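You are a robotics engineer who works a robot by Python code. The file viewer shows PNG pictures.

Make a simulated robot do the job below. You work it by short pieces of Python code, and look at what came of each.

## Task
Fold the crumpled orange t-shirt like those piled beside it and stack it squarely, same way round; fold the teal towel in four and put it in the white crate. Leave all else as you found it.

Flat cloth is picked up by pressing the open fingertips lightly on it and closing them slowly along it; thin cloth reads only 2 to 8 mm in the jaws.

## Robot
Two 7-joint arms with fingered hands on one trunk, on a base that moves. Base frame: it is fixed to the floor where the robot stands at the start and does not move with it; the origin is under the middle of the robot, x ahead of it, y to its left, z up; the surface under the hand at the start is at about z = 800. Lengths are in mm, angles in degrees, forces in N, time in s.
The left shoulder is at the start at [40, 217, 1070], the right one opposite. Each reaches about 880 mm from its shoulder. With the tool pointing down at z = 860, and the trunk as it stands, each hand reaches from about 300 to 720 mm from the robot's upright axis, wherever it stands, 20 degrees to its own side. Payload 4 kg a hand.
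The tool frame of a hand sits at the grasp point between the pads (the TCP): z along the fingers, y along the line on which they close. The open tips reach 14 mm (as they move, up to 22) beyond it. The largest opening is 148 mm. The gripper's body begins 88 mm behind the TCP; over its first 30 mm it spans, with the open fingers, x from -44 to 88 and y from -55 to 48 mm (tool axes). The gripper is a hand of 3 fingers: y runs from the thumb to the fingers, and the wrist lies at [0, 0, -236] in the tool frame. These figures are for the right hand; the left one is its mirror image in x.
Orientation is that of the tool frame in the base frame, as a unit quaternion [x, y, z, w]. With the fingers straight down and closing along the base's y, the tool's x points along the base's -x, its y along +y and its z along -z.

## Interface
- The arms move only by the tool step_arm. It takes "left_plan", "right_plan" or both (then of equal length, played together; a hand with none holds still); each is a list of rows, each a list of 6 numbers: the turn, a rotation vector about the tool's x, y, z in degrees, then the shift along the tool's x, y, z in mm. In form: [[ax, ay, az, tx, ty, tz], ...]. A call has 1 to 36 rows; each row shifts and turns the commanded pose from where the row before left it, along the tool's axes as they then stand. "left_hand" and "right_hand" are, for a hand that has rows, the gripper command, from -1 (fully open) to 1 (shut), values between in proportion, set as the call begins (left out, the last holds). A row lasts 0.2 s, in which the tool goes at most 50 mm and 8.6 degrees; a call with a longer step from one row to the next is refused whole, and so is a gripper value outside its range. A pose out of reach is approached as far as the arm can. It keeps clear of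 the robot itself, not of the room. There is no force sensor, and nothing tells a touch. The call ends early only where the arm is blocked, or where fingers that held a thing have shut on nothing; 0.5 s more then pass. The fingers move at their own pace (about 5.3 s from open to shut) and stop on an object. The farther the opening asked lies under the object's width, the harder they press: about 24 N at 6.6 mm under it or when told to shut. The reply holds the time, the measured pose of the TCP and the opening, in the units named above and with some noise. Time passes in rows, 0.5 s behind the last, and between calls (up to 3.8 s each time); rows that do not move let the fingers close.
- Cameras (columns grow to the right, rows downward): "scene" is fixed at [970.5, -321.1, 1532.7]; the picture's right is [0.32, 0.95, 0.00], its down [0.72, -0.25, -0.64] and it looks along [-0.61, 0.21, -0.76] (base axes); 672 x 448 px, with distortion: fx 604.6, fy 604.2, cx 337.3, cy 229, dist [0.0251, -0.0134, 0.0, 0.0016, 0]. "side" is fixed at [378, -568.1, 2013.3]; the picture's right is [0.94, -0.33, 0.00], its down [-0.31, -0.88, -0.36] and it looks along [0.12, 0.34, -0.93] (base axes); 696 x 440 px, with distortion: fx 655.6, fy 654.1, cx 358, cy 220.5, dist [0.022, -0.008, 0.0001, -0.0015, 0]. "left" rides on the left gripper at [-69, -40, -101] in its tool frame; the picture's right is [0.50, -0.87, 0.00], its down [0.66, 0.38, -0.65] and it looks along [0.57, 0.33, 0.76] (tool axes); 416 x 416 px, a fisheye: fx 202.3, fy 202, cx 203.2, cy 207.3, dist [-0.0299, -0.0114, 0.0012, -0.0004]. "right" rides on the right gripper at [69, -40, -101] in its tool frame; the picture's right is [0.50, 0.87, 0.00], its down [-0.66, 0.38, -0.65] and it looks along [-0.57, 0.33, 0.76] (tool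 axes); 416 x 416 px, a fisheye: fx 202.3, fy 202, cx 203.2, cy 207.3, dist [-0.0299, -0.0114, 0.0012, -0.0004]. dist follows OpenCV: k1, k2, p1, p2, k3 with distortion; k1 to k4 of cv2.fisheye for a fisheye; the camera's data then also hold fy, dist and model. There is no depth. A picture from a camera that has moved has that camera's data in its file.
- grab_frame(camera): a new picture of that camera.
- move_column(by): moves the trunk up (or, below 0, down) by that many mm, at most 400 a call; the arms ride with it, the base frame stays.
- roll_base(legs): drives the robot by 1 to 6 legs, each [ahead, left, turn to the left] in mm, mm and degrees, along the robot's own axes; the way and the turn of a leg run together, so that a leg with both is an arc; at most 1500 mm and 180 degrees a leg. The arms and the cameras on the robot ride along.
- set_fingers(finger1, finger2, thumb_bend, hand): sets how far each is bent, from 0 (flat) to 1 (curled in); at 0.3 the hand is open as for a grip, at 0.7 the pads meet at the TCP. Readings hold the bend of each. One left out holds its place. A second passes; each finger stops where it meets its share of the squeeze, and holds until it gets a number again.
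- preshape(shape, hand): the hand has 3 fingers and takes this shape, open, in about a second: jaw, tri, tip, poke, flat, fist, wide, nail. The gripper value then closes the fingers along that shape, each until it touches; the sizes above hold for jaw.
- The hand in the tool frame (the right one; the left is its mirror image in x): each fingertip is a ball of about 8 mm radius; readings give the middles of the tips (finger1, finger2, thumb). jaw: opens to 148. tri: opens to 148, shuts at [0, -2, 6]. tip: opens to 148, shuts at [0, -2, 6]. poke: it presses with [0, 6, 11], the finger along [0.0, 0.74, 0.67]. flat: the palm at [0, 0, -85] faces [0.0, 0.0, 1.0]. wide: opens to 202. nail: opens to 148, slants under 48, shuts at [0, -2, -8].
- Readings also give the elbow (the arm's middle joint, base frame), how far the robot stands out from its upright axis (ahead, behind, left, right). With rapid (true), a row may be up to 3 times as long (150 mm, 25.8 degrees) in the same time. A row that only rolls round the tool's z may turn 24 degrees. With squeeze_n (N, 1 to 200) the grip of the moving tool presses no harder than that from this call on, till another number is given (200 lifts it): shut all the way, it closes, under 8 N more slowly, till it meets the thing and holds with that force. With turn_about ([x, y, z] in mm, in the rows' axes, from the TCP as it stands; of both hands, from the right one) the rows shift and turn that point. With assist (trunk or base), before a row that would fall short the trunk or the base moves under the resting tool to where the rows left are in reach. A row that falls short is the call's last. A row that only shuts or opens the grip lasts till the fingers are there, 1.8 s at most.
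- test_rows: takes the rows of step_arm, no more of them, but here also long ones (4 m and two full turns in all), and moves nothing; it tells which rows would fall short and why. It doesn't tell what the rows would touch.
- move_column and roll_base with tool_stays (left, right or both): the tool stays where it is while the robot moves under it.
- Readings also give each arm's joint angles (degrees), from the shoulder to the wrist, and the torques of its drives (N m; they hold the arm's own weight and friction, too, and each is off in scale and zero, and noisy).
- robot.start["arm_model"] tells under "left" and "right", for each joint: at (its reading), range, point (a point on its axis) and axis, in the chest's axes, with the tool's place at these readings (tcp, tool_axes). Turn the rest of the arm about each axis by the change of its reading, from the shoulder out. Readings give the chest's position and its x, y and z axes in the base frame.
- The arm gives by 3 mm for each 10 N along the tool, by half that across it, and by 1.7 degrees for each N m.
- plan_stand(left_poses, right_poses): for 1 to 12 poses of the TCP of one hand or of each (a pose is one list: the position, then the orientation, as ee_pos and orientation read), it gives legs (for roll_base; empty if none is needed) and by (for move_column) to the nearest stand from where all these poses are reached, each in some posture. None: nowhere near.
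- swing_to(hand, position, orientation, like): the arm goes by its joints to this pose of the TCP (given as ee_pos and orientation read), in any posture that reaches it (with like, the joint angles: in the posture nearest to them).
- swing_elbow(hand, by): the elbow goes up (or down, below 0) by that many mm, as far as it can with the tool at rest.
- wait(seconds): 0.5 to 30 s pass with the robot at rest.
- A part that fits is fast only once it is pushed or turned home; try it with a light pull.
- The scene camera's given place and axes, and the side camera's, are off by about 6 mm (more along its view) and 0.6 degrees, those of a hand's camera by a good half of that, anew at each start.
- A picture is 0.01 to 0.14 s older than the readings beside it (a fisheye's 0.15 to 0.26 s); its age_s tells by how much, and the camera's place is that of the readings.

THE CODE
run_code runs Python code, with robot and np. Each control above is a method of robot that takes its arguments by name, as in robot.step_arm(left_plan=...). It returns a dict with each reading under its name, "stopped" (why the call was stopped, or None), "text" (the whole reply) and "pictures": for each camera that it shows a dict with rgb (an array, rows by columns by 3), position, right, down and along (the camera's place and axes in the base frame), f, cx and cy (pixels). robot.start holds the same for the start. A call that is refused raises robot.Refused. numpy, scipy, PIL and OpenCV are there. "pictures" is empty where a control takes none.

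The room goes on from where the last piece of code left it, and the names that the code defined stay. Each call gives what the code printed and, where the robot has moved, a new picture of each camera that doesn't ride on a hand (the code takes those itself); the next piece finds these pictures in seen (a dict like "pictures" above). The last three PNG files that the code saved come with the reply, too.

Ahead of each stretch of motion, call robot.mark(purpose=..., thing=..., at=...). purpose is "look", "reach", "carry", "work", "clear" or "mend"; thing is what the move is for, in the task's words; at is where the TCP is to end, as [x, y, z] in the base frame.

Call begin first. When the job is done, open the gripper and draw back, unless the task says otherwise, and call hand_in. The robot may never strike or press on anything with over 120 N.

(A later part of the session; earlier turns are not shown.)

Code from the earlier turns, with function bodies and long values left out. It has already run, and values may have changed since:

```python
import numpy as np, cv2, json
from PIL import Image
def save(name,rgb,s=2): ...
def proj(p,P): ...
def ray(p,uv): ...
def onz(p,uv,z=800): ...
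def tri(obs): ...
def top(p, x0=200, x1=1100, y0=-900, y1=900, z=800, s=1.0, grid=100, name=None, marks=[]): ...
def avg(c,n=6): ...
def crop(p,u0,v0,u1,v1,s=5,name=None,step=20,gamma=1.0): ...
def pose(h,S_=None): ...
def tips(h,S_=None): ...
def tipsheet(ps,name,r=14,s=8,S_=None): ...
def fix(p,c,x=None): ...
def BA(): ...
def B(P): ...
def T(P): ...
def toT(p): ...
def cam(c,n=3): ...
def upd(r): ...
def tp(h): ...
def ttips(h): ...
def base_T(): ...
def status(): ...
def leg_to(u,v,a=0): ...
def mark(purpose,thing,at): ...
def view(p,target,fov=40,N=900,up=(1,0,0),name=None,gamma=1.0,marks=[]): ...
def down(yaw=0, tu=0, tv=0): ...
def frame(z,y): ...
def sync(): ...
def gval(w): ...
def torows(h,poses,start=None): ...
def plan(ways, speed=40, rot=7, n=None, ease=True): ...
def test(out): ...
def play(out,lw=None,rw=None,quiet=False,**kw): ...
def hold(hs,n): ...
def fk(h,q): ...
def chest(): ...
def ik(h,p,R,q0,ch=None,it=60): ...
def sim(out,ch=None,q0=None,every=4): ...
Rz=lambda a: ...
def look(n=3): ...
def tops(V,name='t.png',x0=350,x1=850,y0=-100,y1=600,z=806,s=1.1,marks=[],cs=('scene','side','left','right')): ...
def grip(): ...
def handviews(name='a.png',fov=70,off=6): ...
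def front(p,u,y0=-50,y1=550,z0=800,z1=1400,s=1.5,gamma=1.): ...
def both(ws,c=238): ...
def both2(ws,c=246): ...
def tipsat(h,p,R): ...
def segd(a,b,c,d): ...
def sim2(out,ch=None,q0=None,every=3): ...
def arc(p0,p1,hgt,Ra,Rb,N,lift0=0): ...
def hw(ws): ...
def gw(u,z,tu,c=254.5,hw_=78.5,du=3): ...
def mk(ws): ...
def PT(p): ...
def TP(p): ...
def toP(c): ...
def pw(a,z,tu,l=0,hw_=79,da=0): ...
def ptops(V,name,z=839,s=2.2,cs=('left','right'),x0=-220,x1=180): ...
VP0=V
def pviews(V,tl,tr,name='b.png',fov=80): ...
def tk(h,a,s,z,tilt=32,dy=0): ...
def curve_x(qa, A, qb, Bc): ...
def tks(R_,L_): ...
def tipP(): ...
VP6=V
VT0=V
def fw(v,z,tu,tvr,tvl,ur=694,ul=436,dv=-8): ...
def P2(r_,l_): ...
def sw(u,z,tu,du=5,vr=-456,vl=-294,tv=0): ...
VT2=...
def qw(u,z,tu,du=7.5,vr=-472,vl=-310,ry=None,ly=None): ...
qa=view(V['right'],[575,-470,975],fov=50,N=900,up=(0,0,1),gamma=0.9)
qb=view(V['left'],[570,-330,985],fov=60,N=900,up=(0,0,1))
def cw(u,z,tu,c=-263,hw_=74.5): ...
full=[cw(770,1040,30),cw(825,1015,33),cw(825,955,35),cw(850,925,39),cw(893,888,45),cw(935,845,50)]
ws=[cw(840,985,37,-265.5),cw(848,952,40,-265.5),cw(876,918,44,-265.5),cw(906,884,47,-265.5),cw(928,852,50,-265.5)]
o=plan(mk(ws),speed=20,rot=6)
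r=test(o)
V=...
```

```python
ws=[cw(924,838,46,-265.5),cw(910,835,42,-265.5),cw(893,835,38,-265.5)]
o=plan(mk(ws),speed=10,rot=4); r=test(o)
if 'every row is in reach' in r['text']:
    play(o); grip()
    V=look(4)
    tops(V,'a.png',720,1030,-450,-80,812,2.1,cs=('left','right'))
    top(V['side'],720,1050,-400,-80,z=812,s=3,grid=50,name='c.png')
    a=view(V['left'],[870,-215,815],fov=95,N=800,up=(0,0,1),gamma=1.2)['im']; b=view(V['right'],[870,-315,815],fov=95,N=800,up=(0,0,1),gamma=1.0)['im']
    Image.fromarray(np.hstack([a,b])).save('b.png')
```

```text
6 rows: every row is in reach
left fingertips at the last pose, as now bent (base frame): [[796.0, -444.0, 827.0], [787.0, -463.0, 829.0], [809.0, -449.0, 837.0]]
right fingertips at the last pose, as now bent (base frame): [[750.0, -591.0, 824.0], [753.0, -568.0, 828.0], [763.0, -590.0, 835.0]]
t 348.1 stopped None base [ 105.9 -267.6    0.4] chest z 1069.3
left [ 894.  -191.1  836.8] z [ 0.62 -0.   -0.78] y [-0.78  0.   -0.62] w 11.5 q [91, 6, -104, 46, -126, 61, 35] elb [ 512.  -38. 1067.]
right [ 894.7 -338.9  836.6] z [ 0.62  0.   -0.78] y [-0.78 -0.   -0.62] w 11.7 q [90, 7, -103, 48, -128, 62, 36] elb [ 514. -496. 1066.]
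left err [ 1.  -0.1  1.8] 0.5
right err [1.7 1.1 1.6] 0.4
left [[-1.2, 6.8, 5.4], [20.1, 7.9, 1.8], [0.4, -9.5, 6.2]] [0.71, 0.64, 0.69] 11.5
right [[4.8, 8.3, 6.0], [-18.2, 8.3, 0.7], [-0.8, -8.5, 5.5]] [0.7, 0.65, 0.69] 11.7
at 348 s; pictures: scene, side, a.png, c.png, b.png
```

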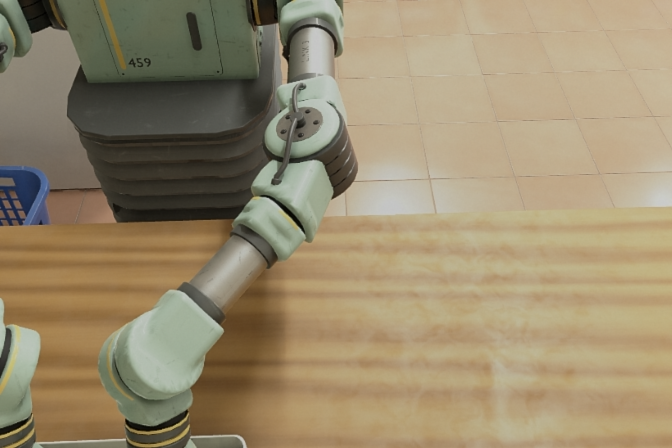

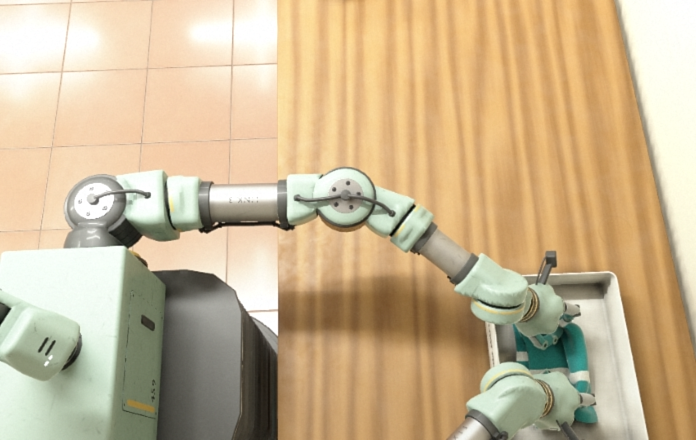

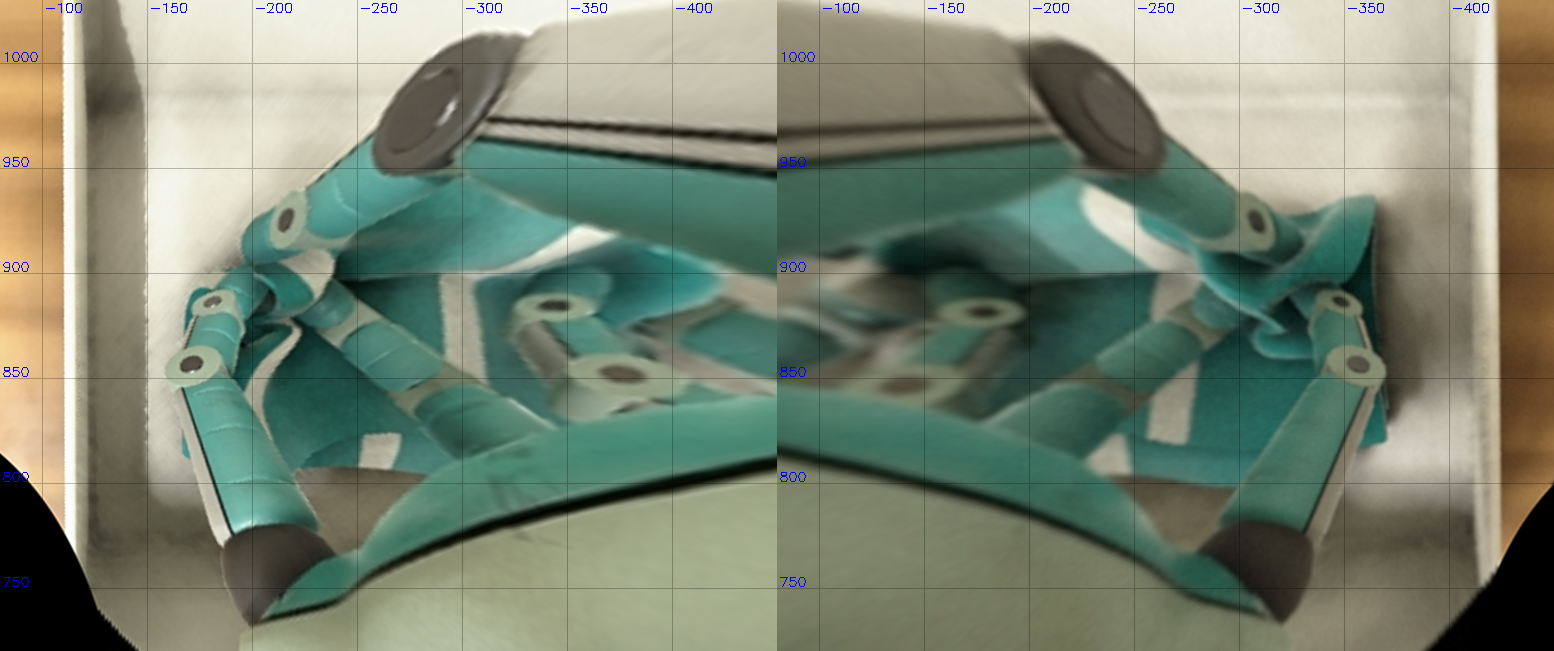

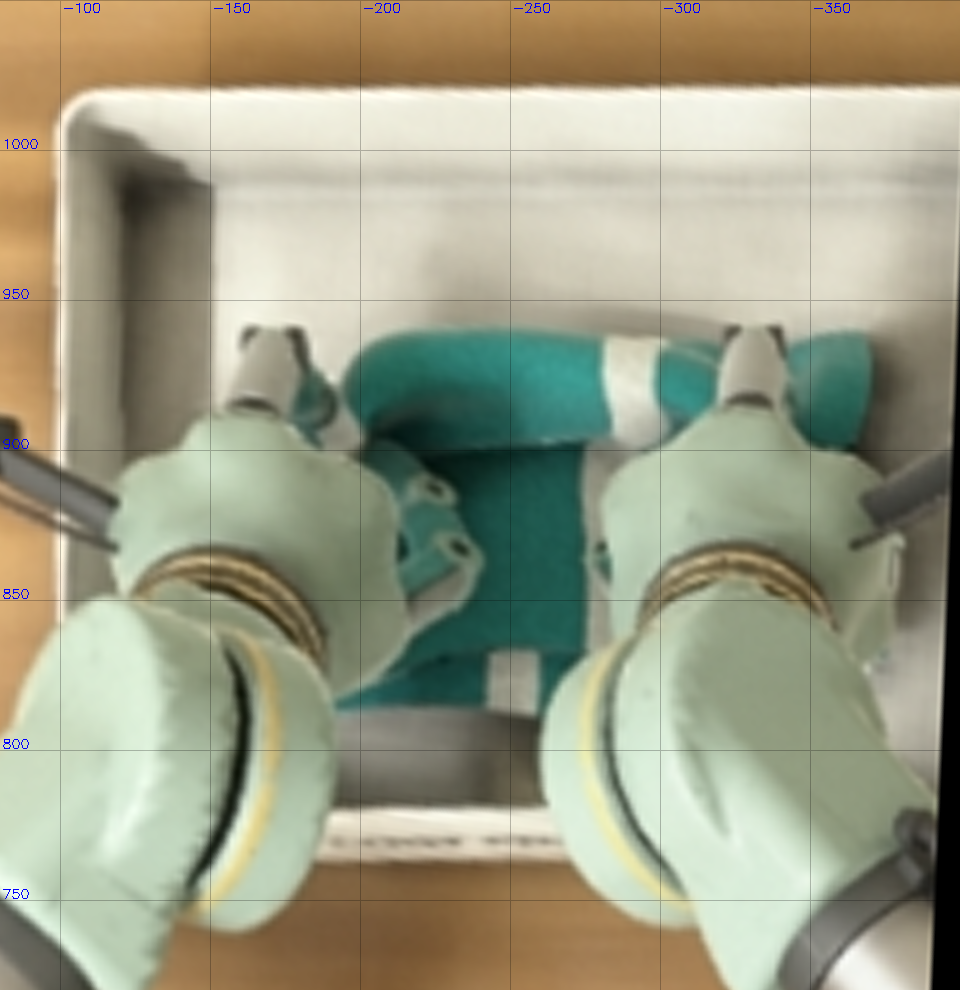

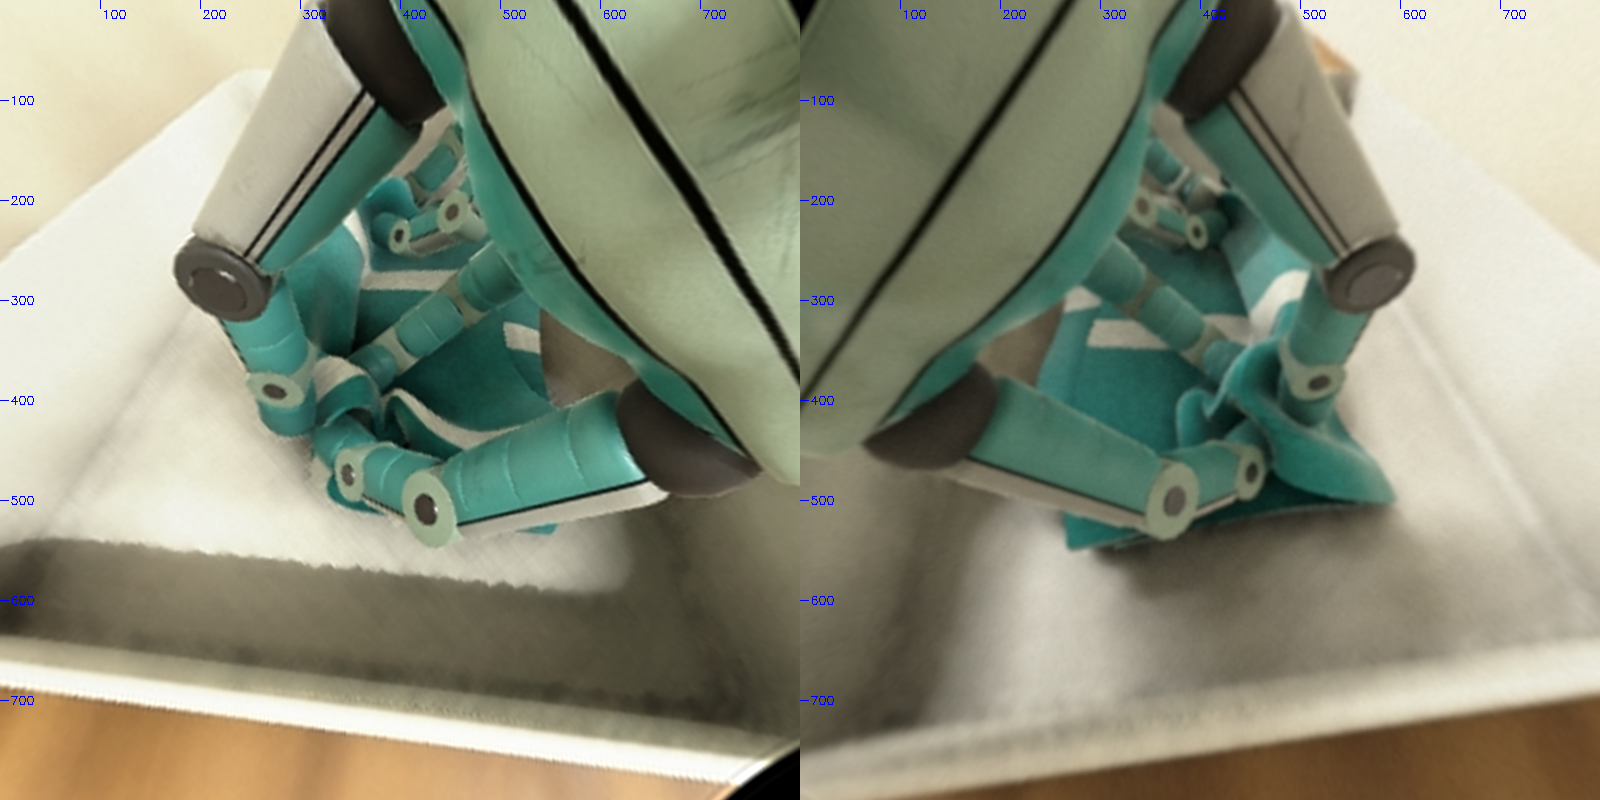

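```python
mark('clear','teal towel',[800,-265,1010])
o=plan(mk([cw(898,845,39,-265.5)]),n=6,ease=False)
play(o,lw=40,rw=40,quiet=True)
o=plan(mk([cw(918,848,42,-265.5),cw(922,880,43,-265.5),cw(895,945,38,-265.5,80),cw(800,1015,24,-265.5,100)]),speed=22,rot=6); r=test(o)
if 'every row is in reach' in r['text']:
    play(o); grip()
    V=look(5); VC=V
    tops(V,'a.png',740,1010,-430,-100,815,2.5,cs=('left','right'))
    top(V['side'],720,1050,-400,-80,z=815,s=3,grid=50,name='c.png')
    a=view(V['left'],[880,-265,815],fov=55,N=800,up=(0,0,1),gamma=1.1)['im']; b=view(V['right'],[880,-265,815],fov=55,N=800,up=(0,0,1),gamma=0.9)['im']
    Image.fromarray(np.hstack([a,b])).save('b.png')
```

```text
13 rows: every row is in reach
left fingertips at the last pose, as now bent (base frame): [[714.0, -367.0, 1004.0], [699.0, -413.0, 1004.0], [743.0, -401.0, 1021.0]]
right fingertips at the last pose, as now bent (base frame): [[641.0, -604.0, 1003.0], [655.0, -558.0, 1003.0], [684.0, -592.0, 1020.0]]
t 354.0 stopped None base [ 105.9 -267.6    0.4] chest z 1069.2
left [ 799.7 -164.2 1015. ] z [ 0.41 -0.   -0.91] y [-0.91  0.   -0.41] w 40.7 q [113, 14, -104, 61, -112, 92, 19] elb [ 481.   13. 1203.]
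right [ 799.5 -365.2 1014.5] z [ 0.4   0.   -0.91] y [-0.91 -0.   -0.4 ] w 39.1 q [112, 15, -103, 62, -113, 92, 19] elb [ 484. -544. 1202.]
left err [-0.3  1.3  0. ] 0.2
right err [-0.5  0.3 -0.5] 0.3
left [[-24.1, 14.1, 6.1], [23.5, 13.1, 5.0], [-0.3, -28.4, 5.6]] [0.59, 0.59, 0.59] 40.7
right [[24.0, 13.9, 5.5], [-25.2, 14.4, 5.5], [-0.7, -28.0, 6.4]] [0.59, 0.59, 0.6] 39.1
at 354 s; pictures: scene, side, a.png, c.png, b.png
```

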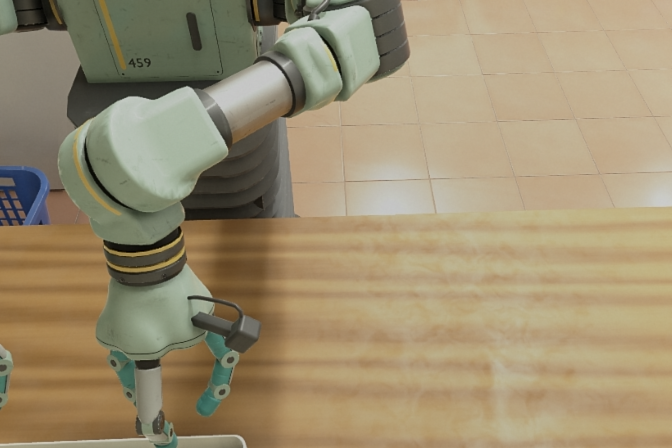

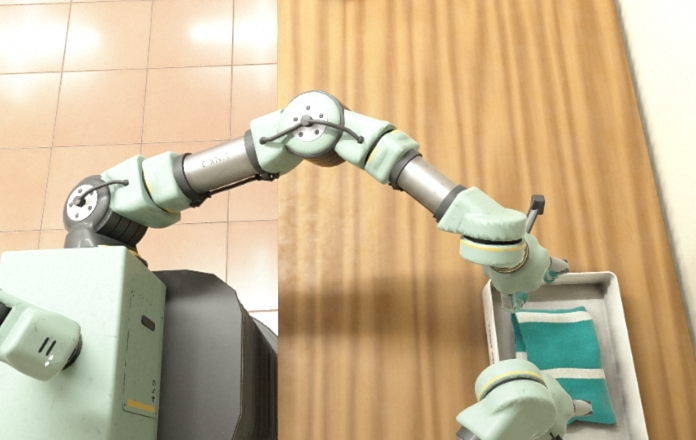

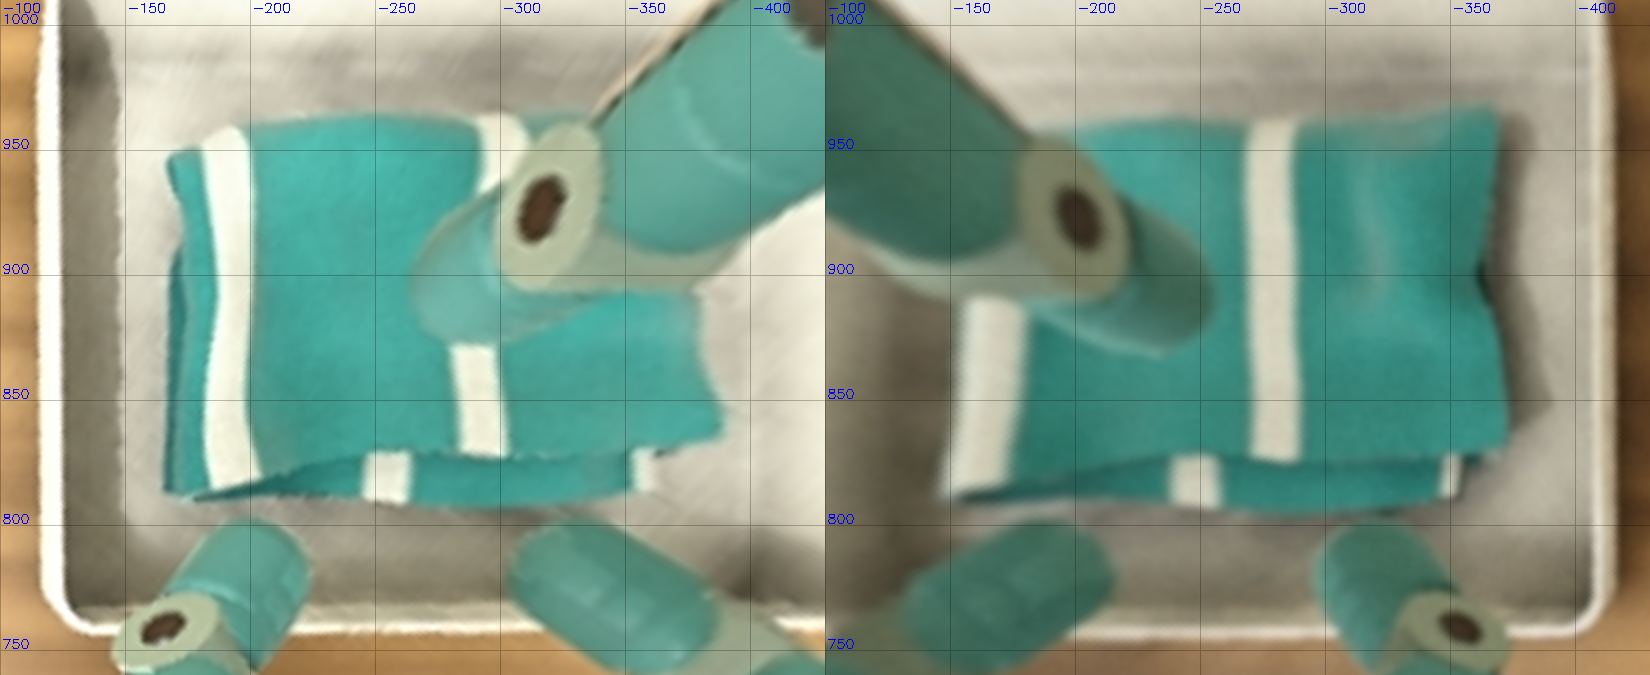

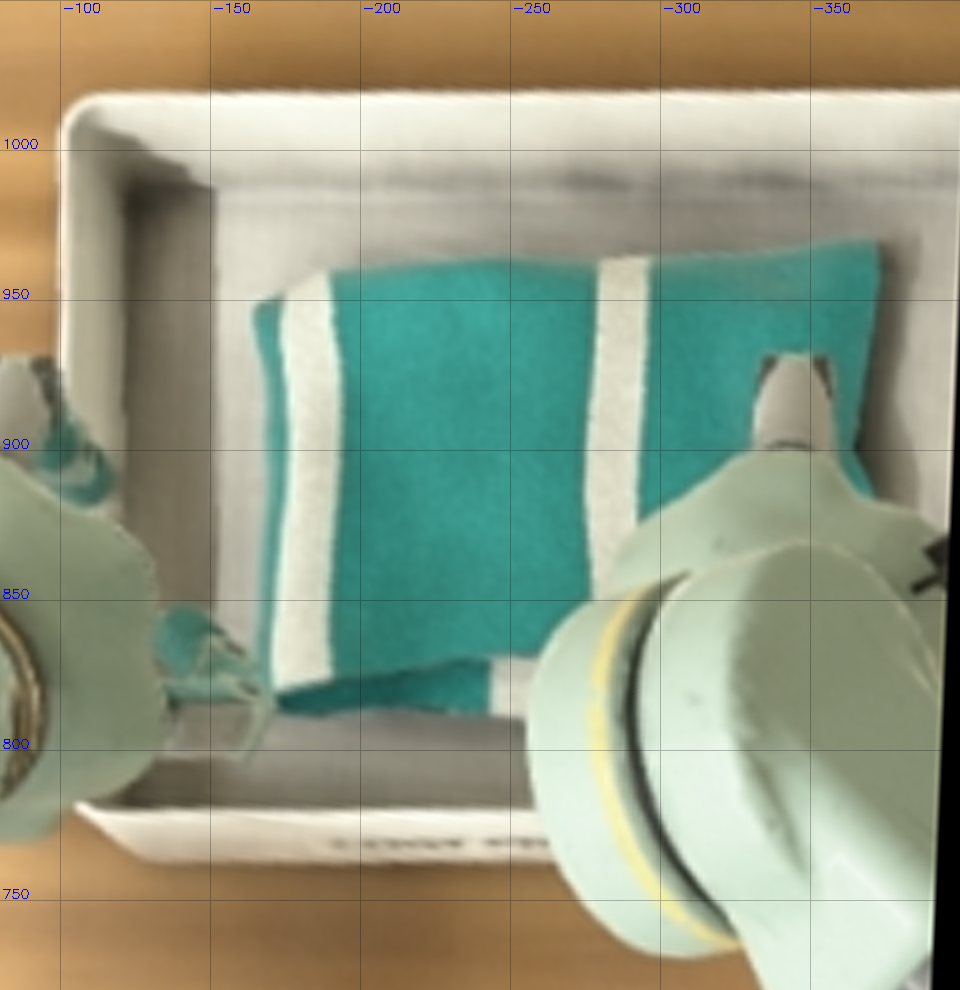

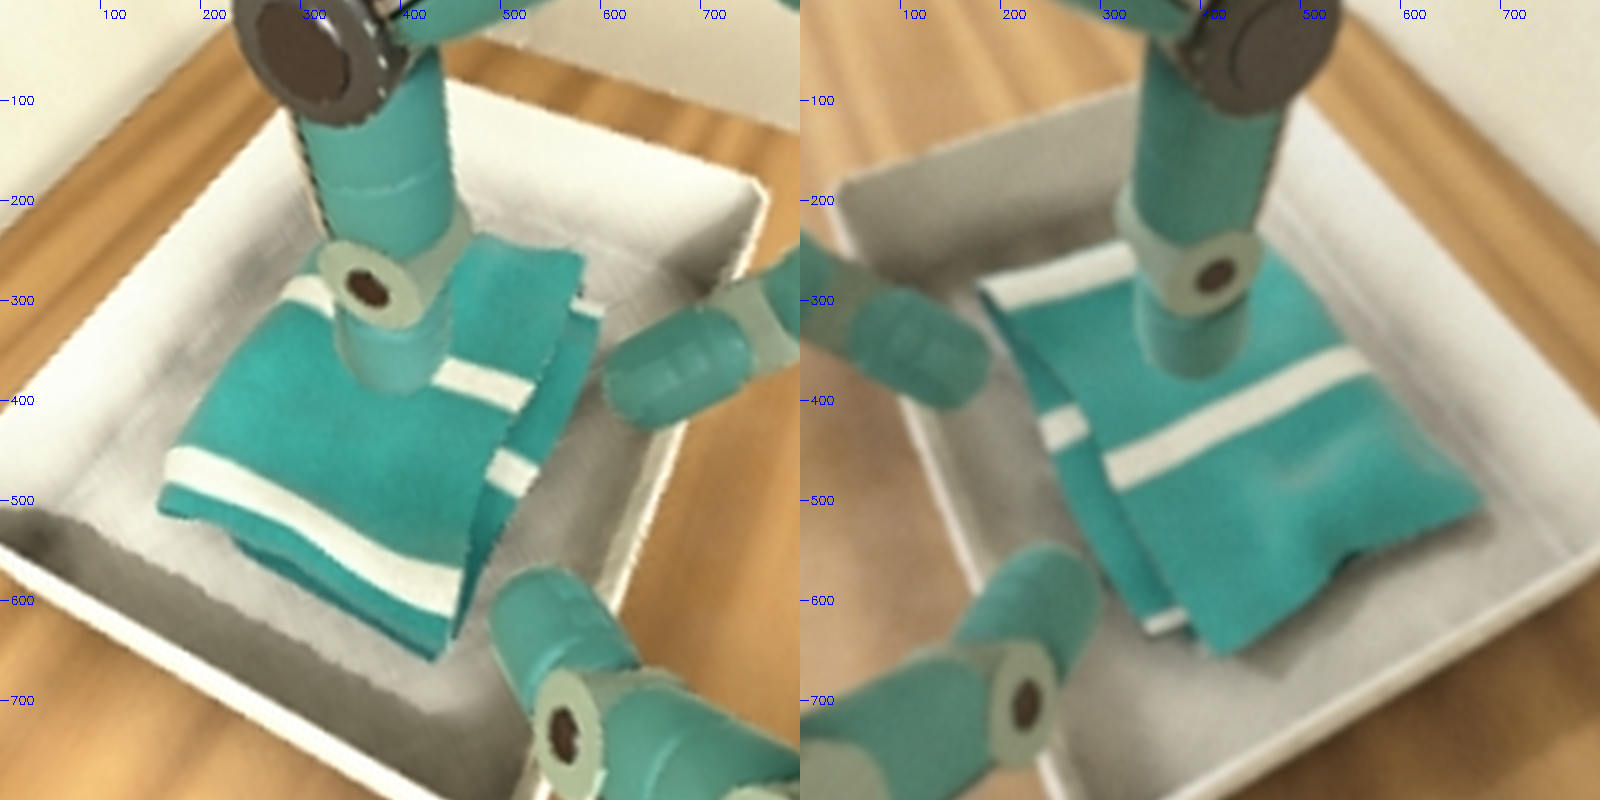

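```python
mark('clear','teal towel',[540,-265,1020])
o=plan(mk([cw(680,1028,12,-265.5,135),cw(540,1020,0,-265.5,165)]),speed=24,rot=6); r=test(o)
if 'every row is in reach' in r['text']:
    play(o,lw=148,rw=148); grip()
    V=look(8); VF=V
    a=view(V['right'],PT([0,0,845]),fov=24,N=700,up=(0,0,1),gamma=1.0)['im']
    b=top(V['side'],720,1070,-400,-50,z=815,s=2,grid=50)
    Image.fromarray(np.hstack([a,b])).save('a.png')
    # crate then and now
    c0=top(VT0['side'],720,1070,-400,-50,z=880,s=2,grid=50); c1=top(V['side'],720,1070,-400,-50,z=880,s=2,grid=50)
    Image.fromarray(np.hstack([c0,c1])).save('b.png')
```

```text
13 rows: every row is in reach
left fingertips at the last pose, as now bent (base frame): [[481.0, -227.0, 1013.0], [466.0, -273.0, 1014.0], [514.0, -262.0, 1013.0]]
right fingertips at the last pose, as now bent (base frame): [[369.0, -589.0, 1014.0], [384.0, -542.0, 1014.0], [417.0, -578.0, 1014.0]]
t 358.2 stopped None base [ 105.9 -267.6    0.4] chest z 1069.3
left [ 539.5  -99.5 1019.4] z [ 0.  0. -1.] y [-1. -0. -0.] w 147.9 q [124, 37, -101, 108, -98, 111, 32] elb [ 407.  149. 1237.]
right [ 540.5 -430.1 1019.4] z [ 0. -0. -1.] y [-1. -0. -0.] w 147.9 q [123, 38, -100, 108, -99, 112, 32] elb [ 410. -679. 1234.]
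left err [-0.5  1.  -0.6] 0.2
right err [ 0.5  0.4 -0.6] 0.3
left [[-70.7, 41.7, 6.1], [71.0, 40.3, 6.2], [0.3, -81.9, 6.1]] [0.3, 0.3, 0.3] 147.9
right [[71.2, 41.4, 6.0], [-70.6, 41.1, 6.2], [0.3, -82.0, 6.0]] [0.3, 0.3, 0.3] 147.9
at 358 s; pictures: scene, side, a.png, b.png
```

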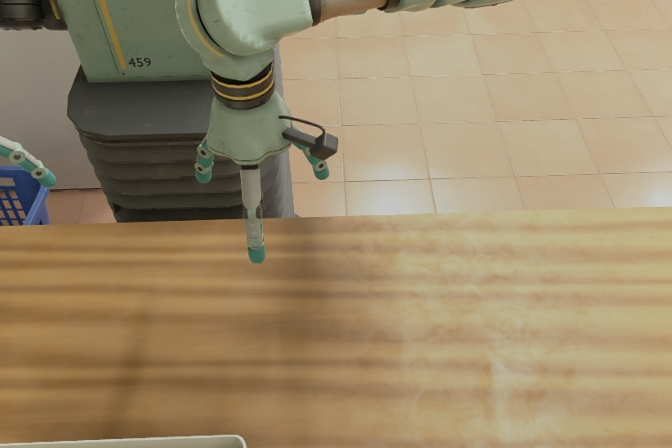

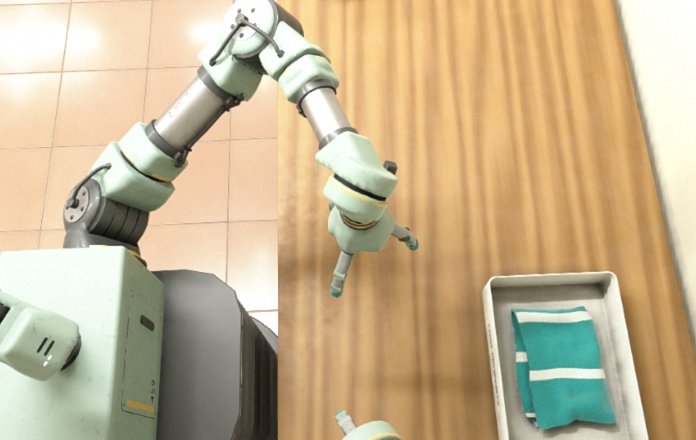

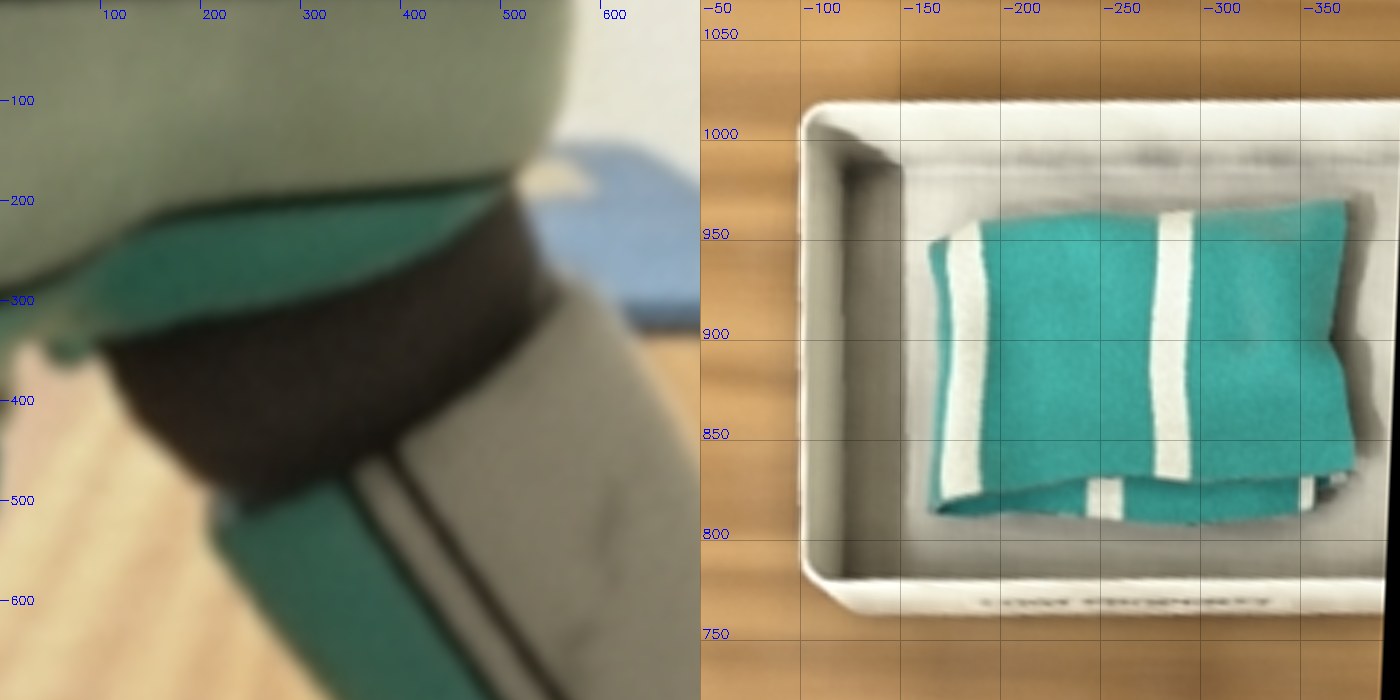

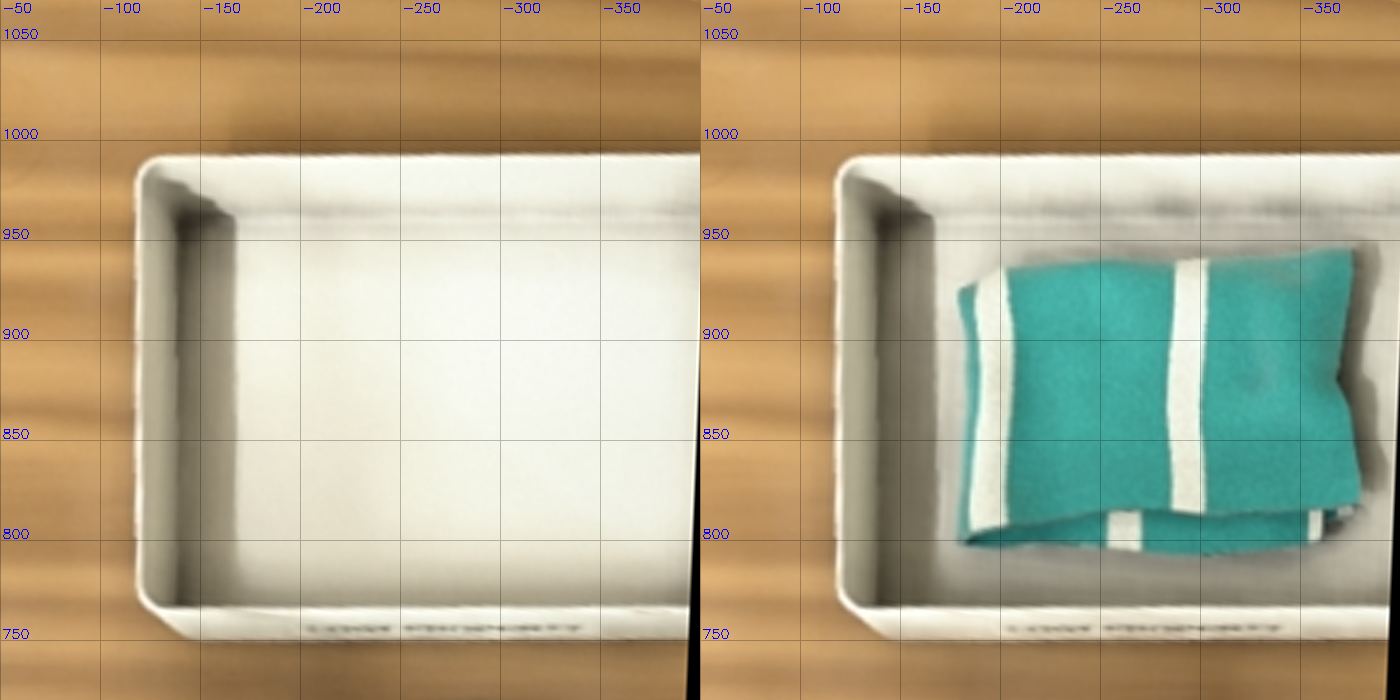

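```python
ims=[view(X['right'],PT([0,0,845]),fov=26,N=560,up=(0,0,1))['im'] for X in (VT0,VT2,VC)]
Image.fromarray(np.hstack(ims)).save('a.png')
print('pile corner before/after', TP(onz(VP0['left'],proj(VP0['left'],PT([-109.5,112.4,806.8])),806.8)[0]).round(1))
a=top(toP(VP0['left']),-160,-40,40,160,z=807,s=5,grid=20); b=top(toP(VP6['left']),-160,-40,40,160,z=807,s=5,grid=20)
Image.fromarray(np.hstack([a,b])).save('b.png')
```

```text
pile corner before/after [-109.5  112.4  806.8]
at 358 s; pictures: a.png, b.png
```

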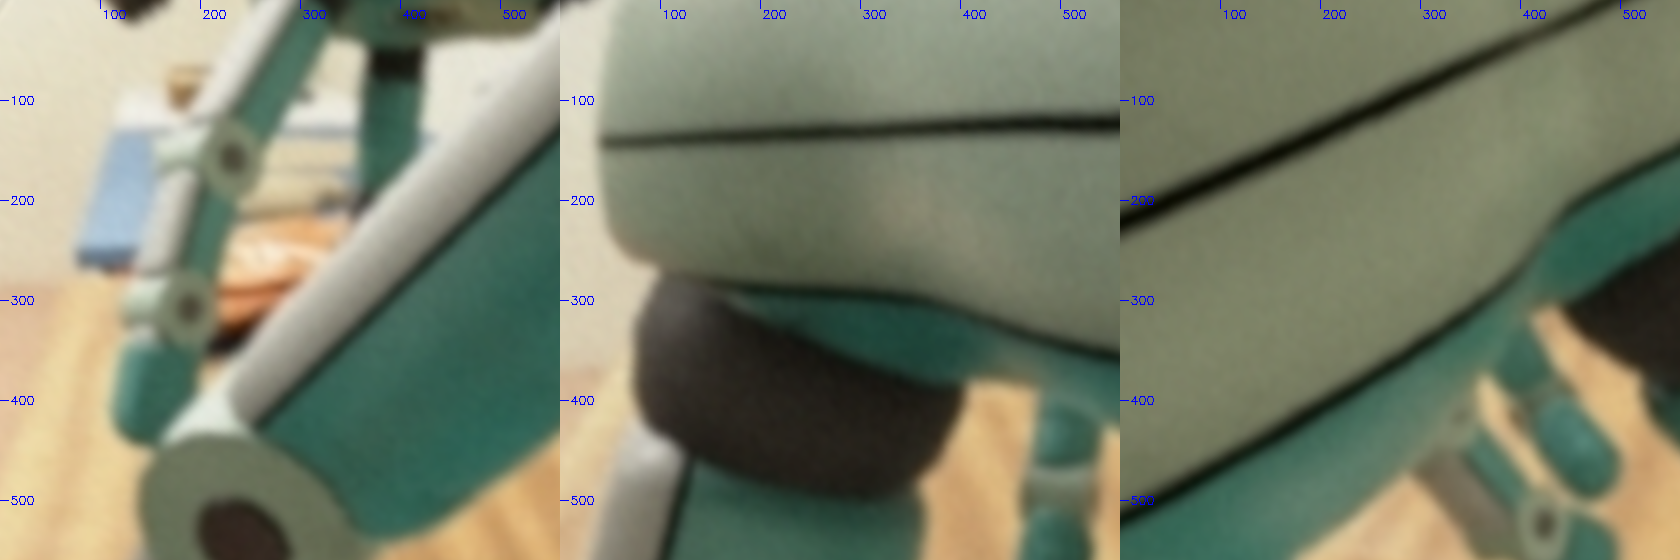

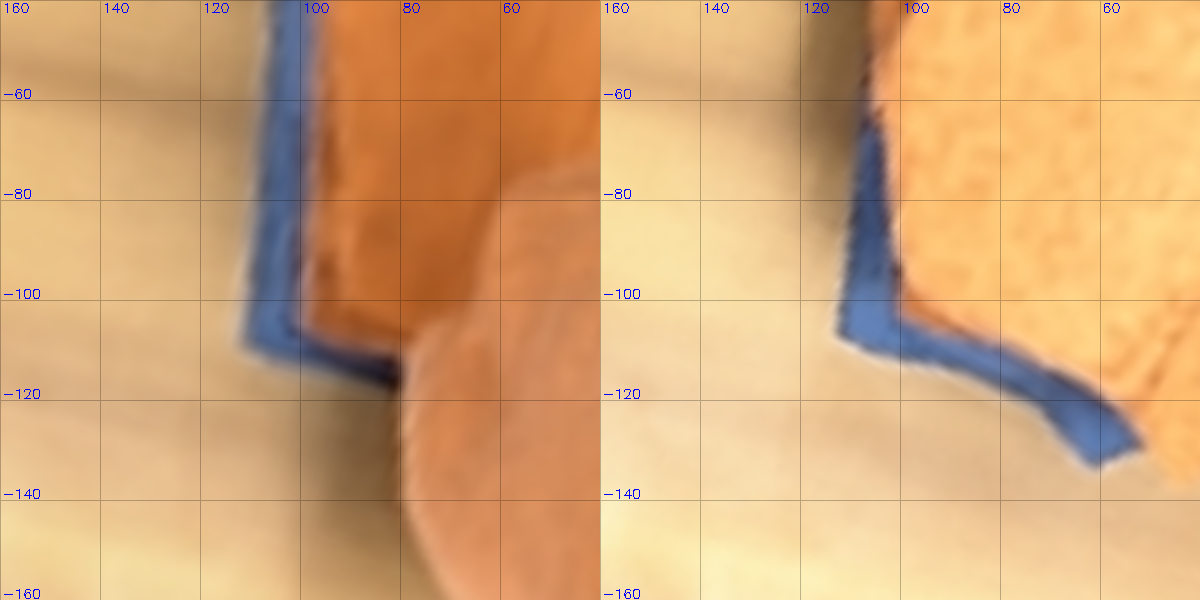

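Request:
hand_in()

```text
Handed in.
```

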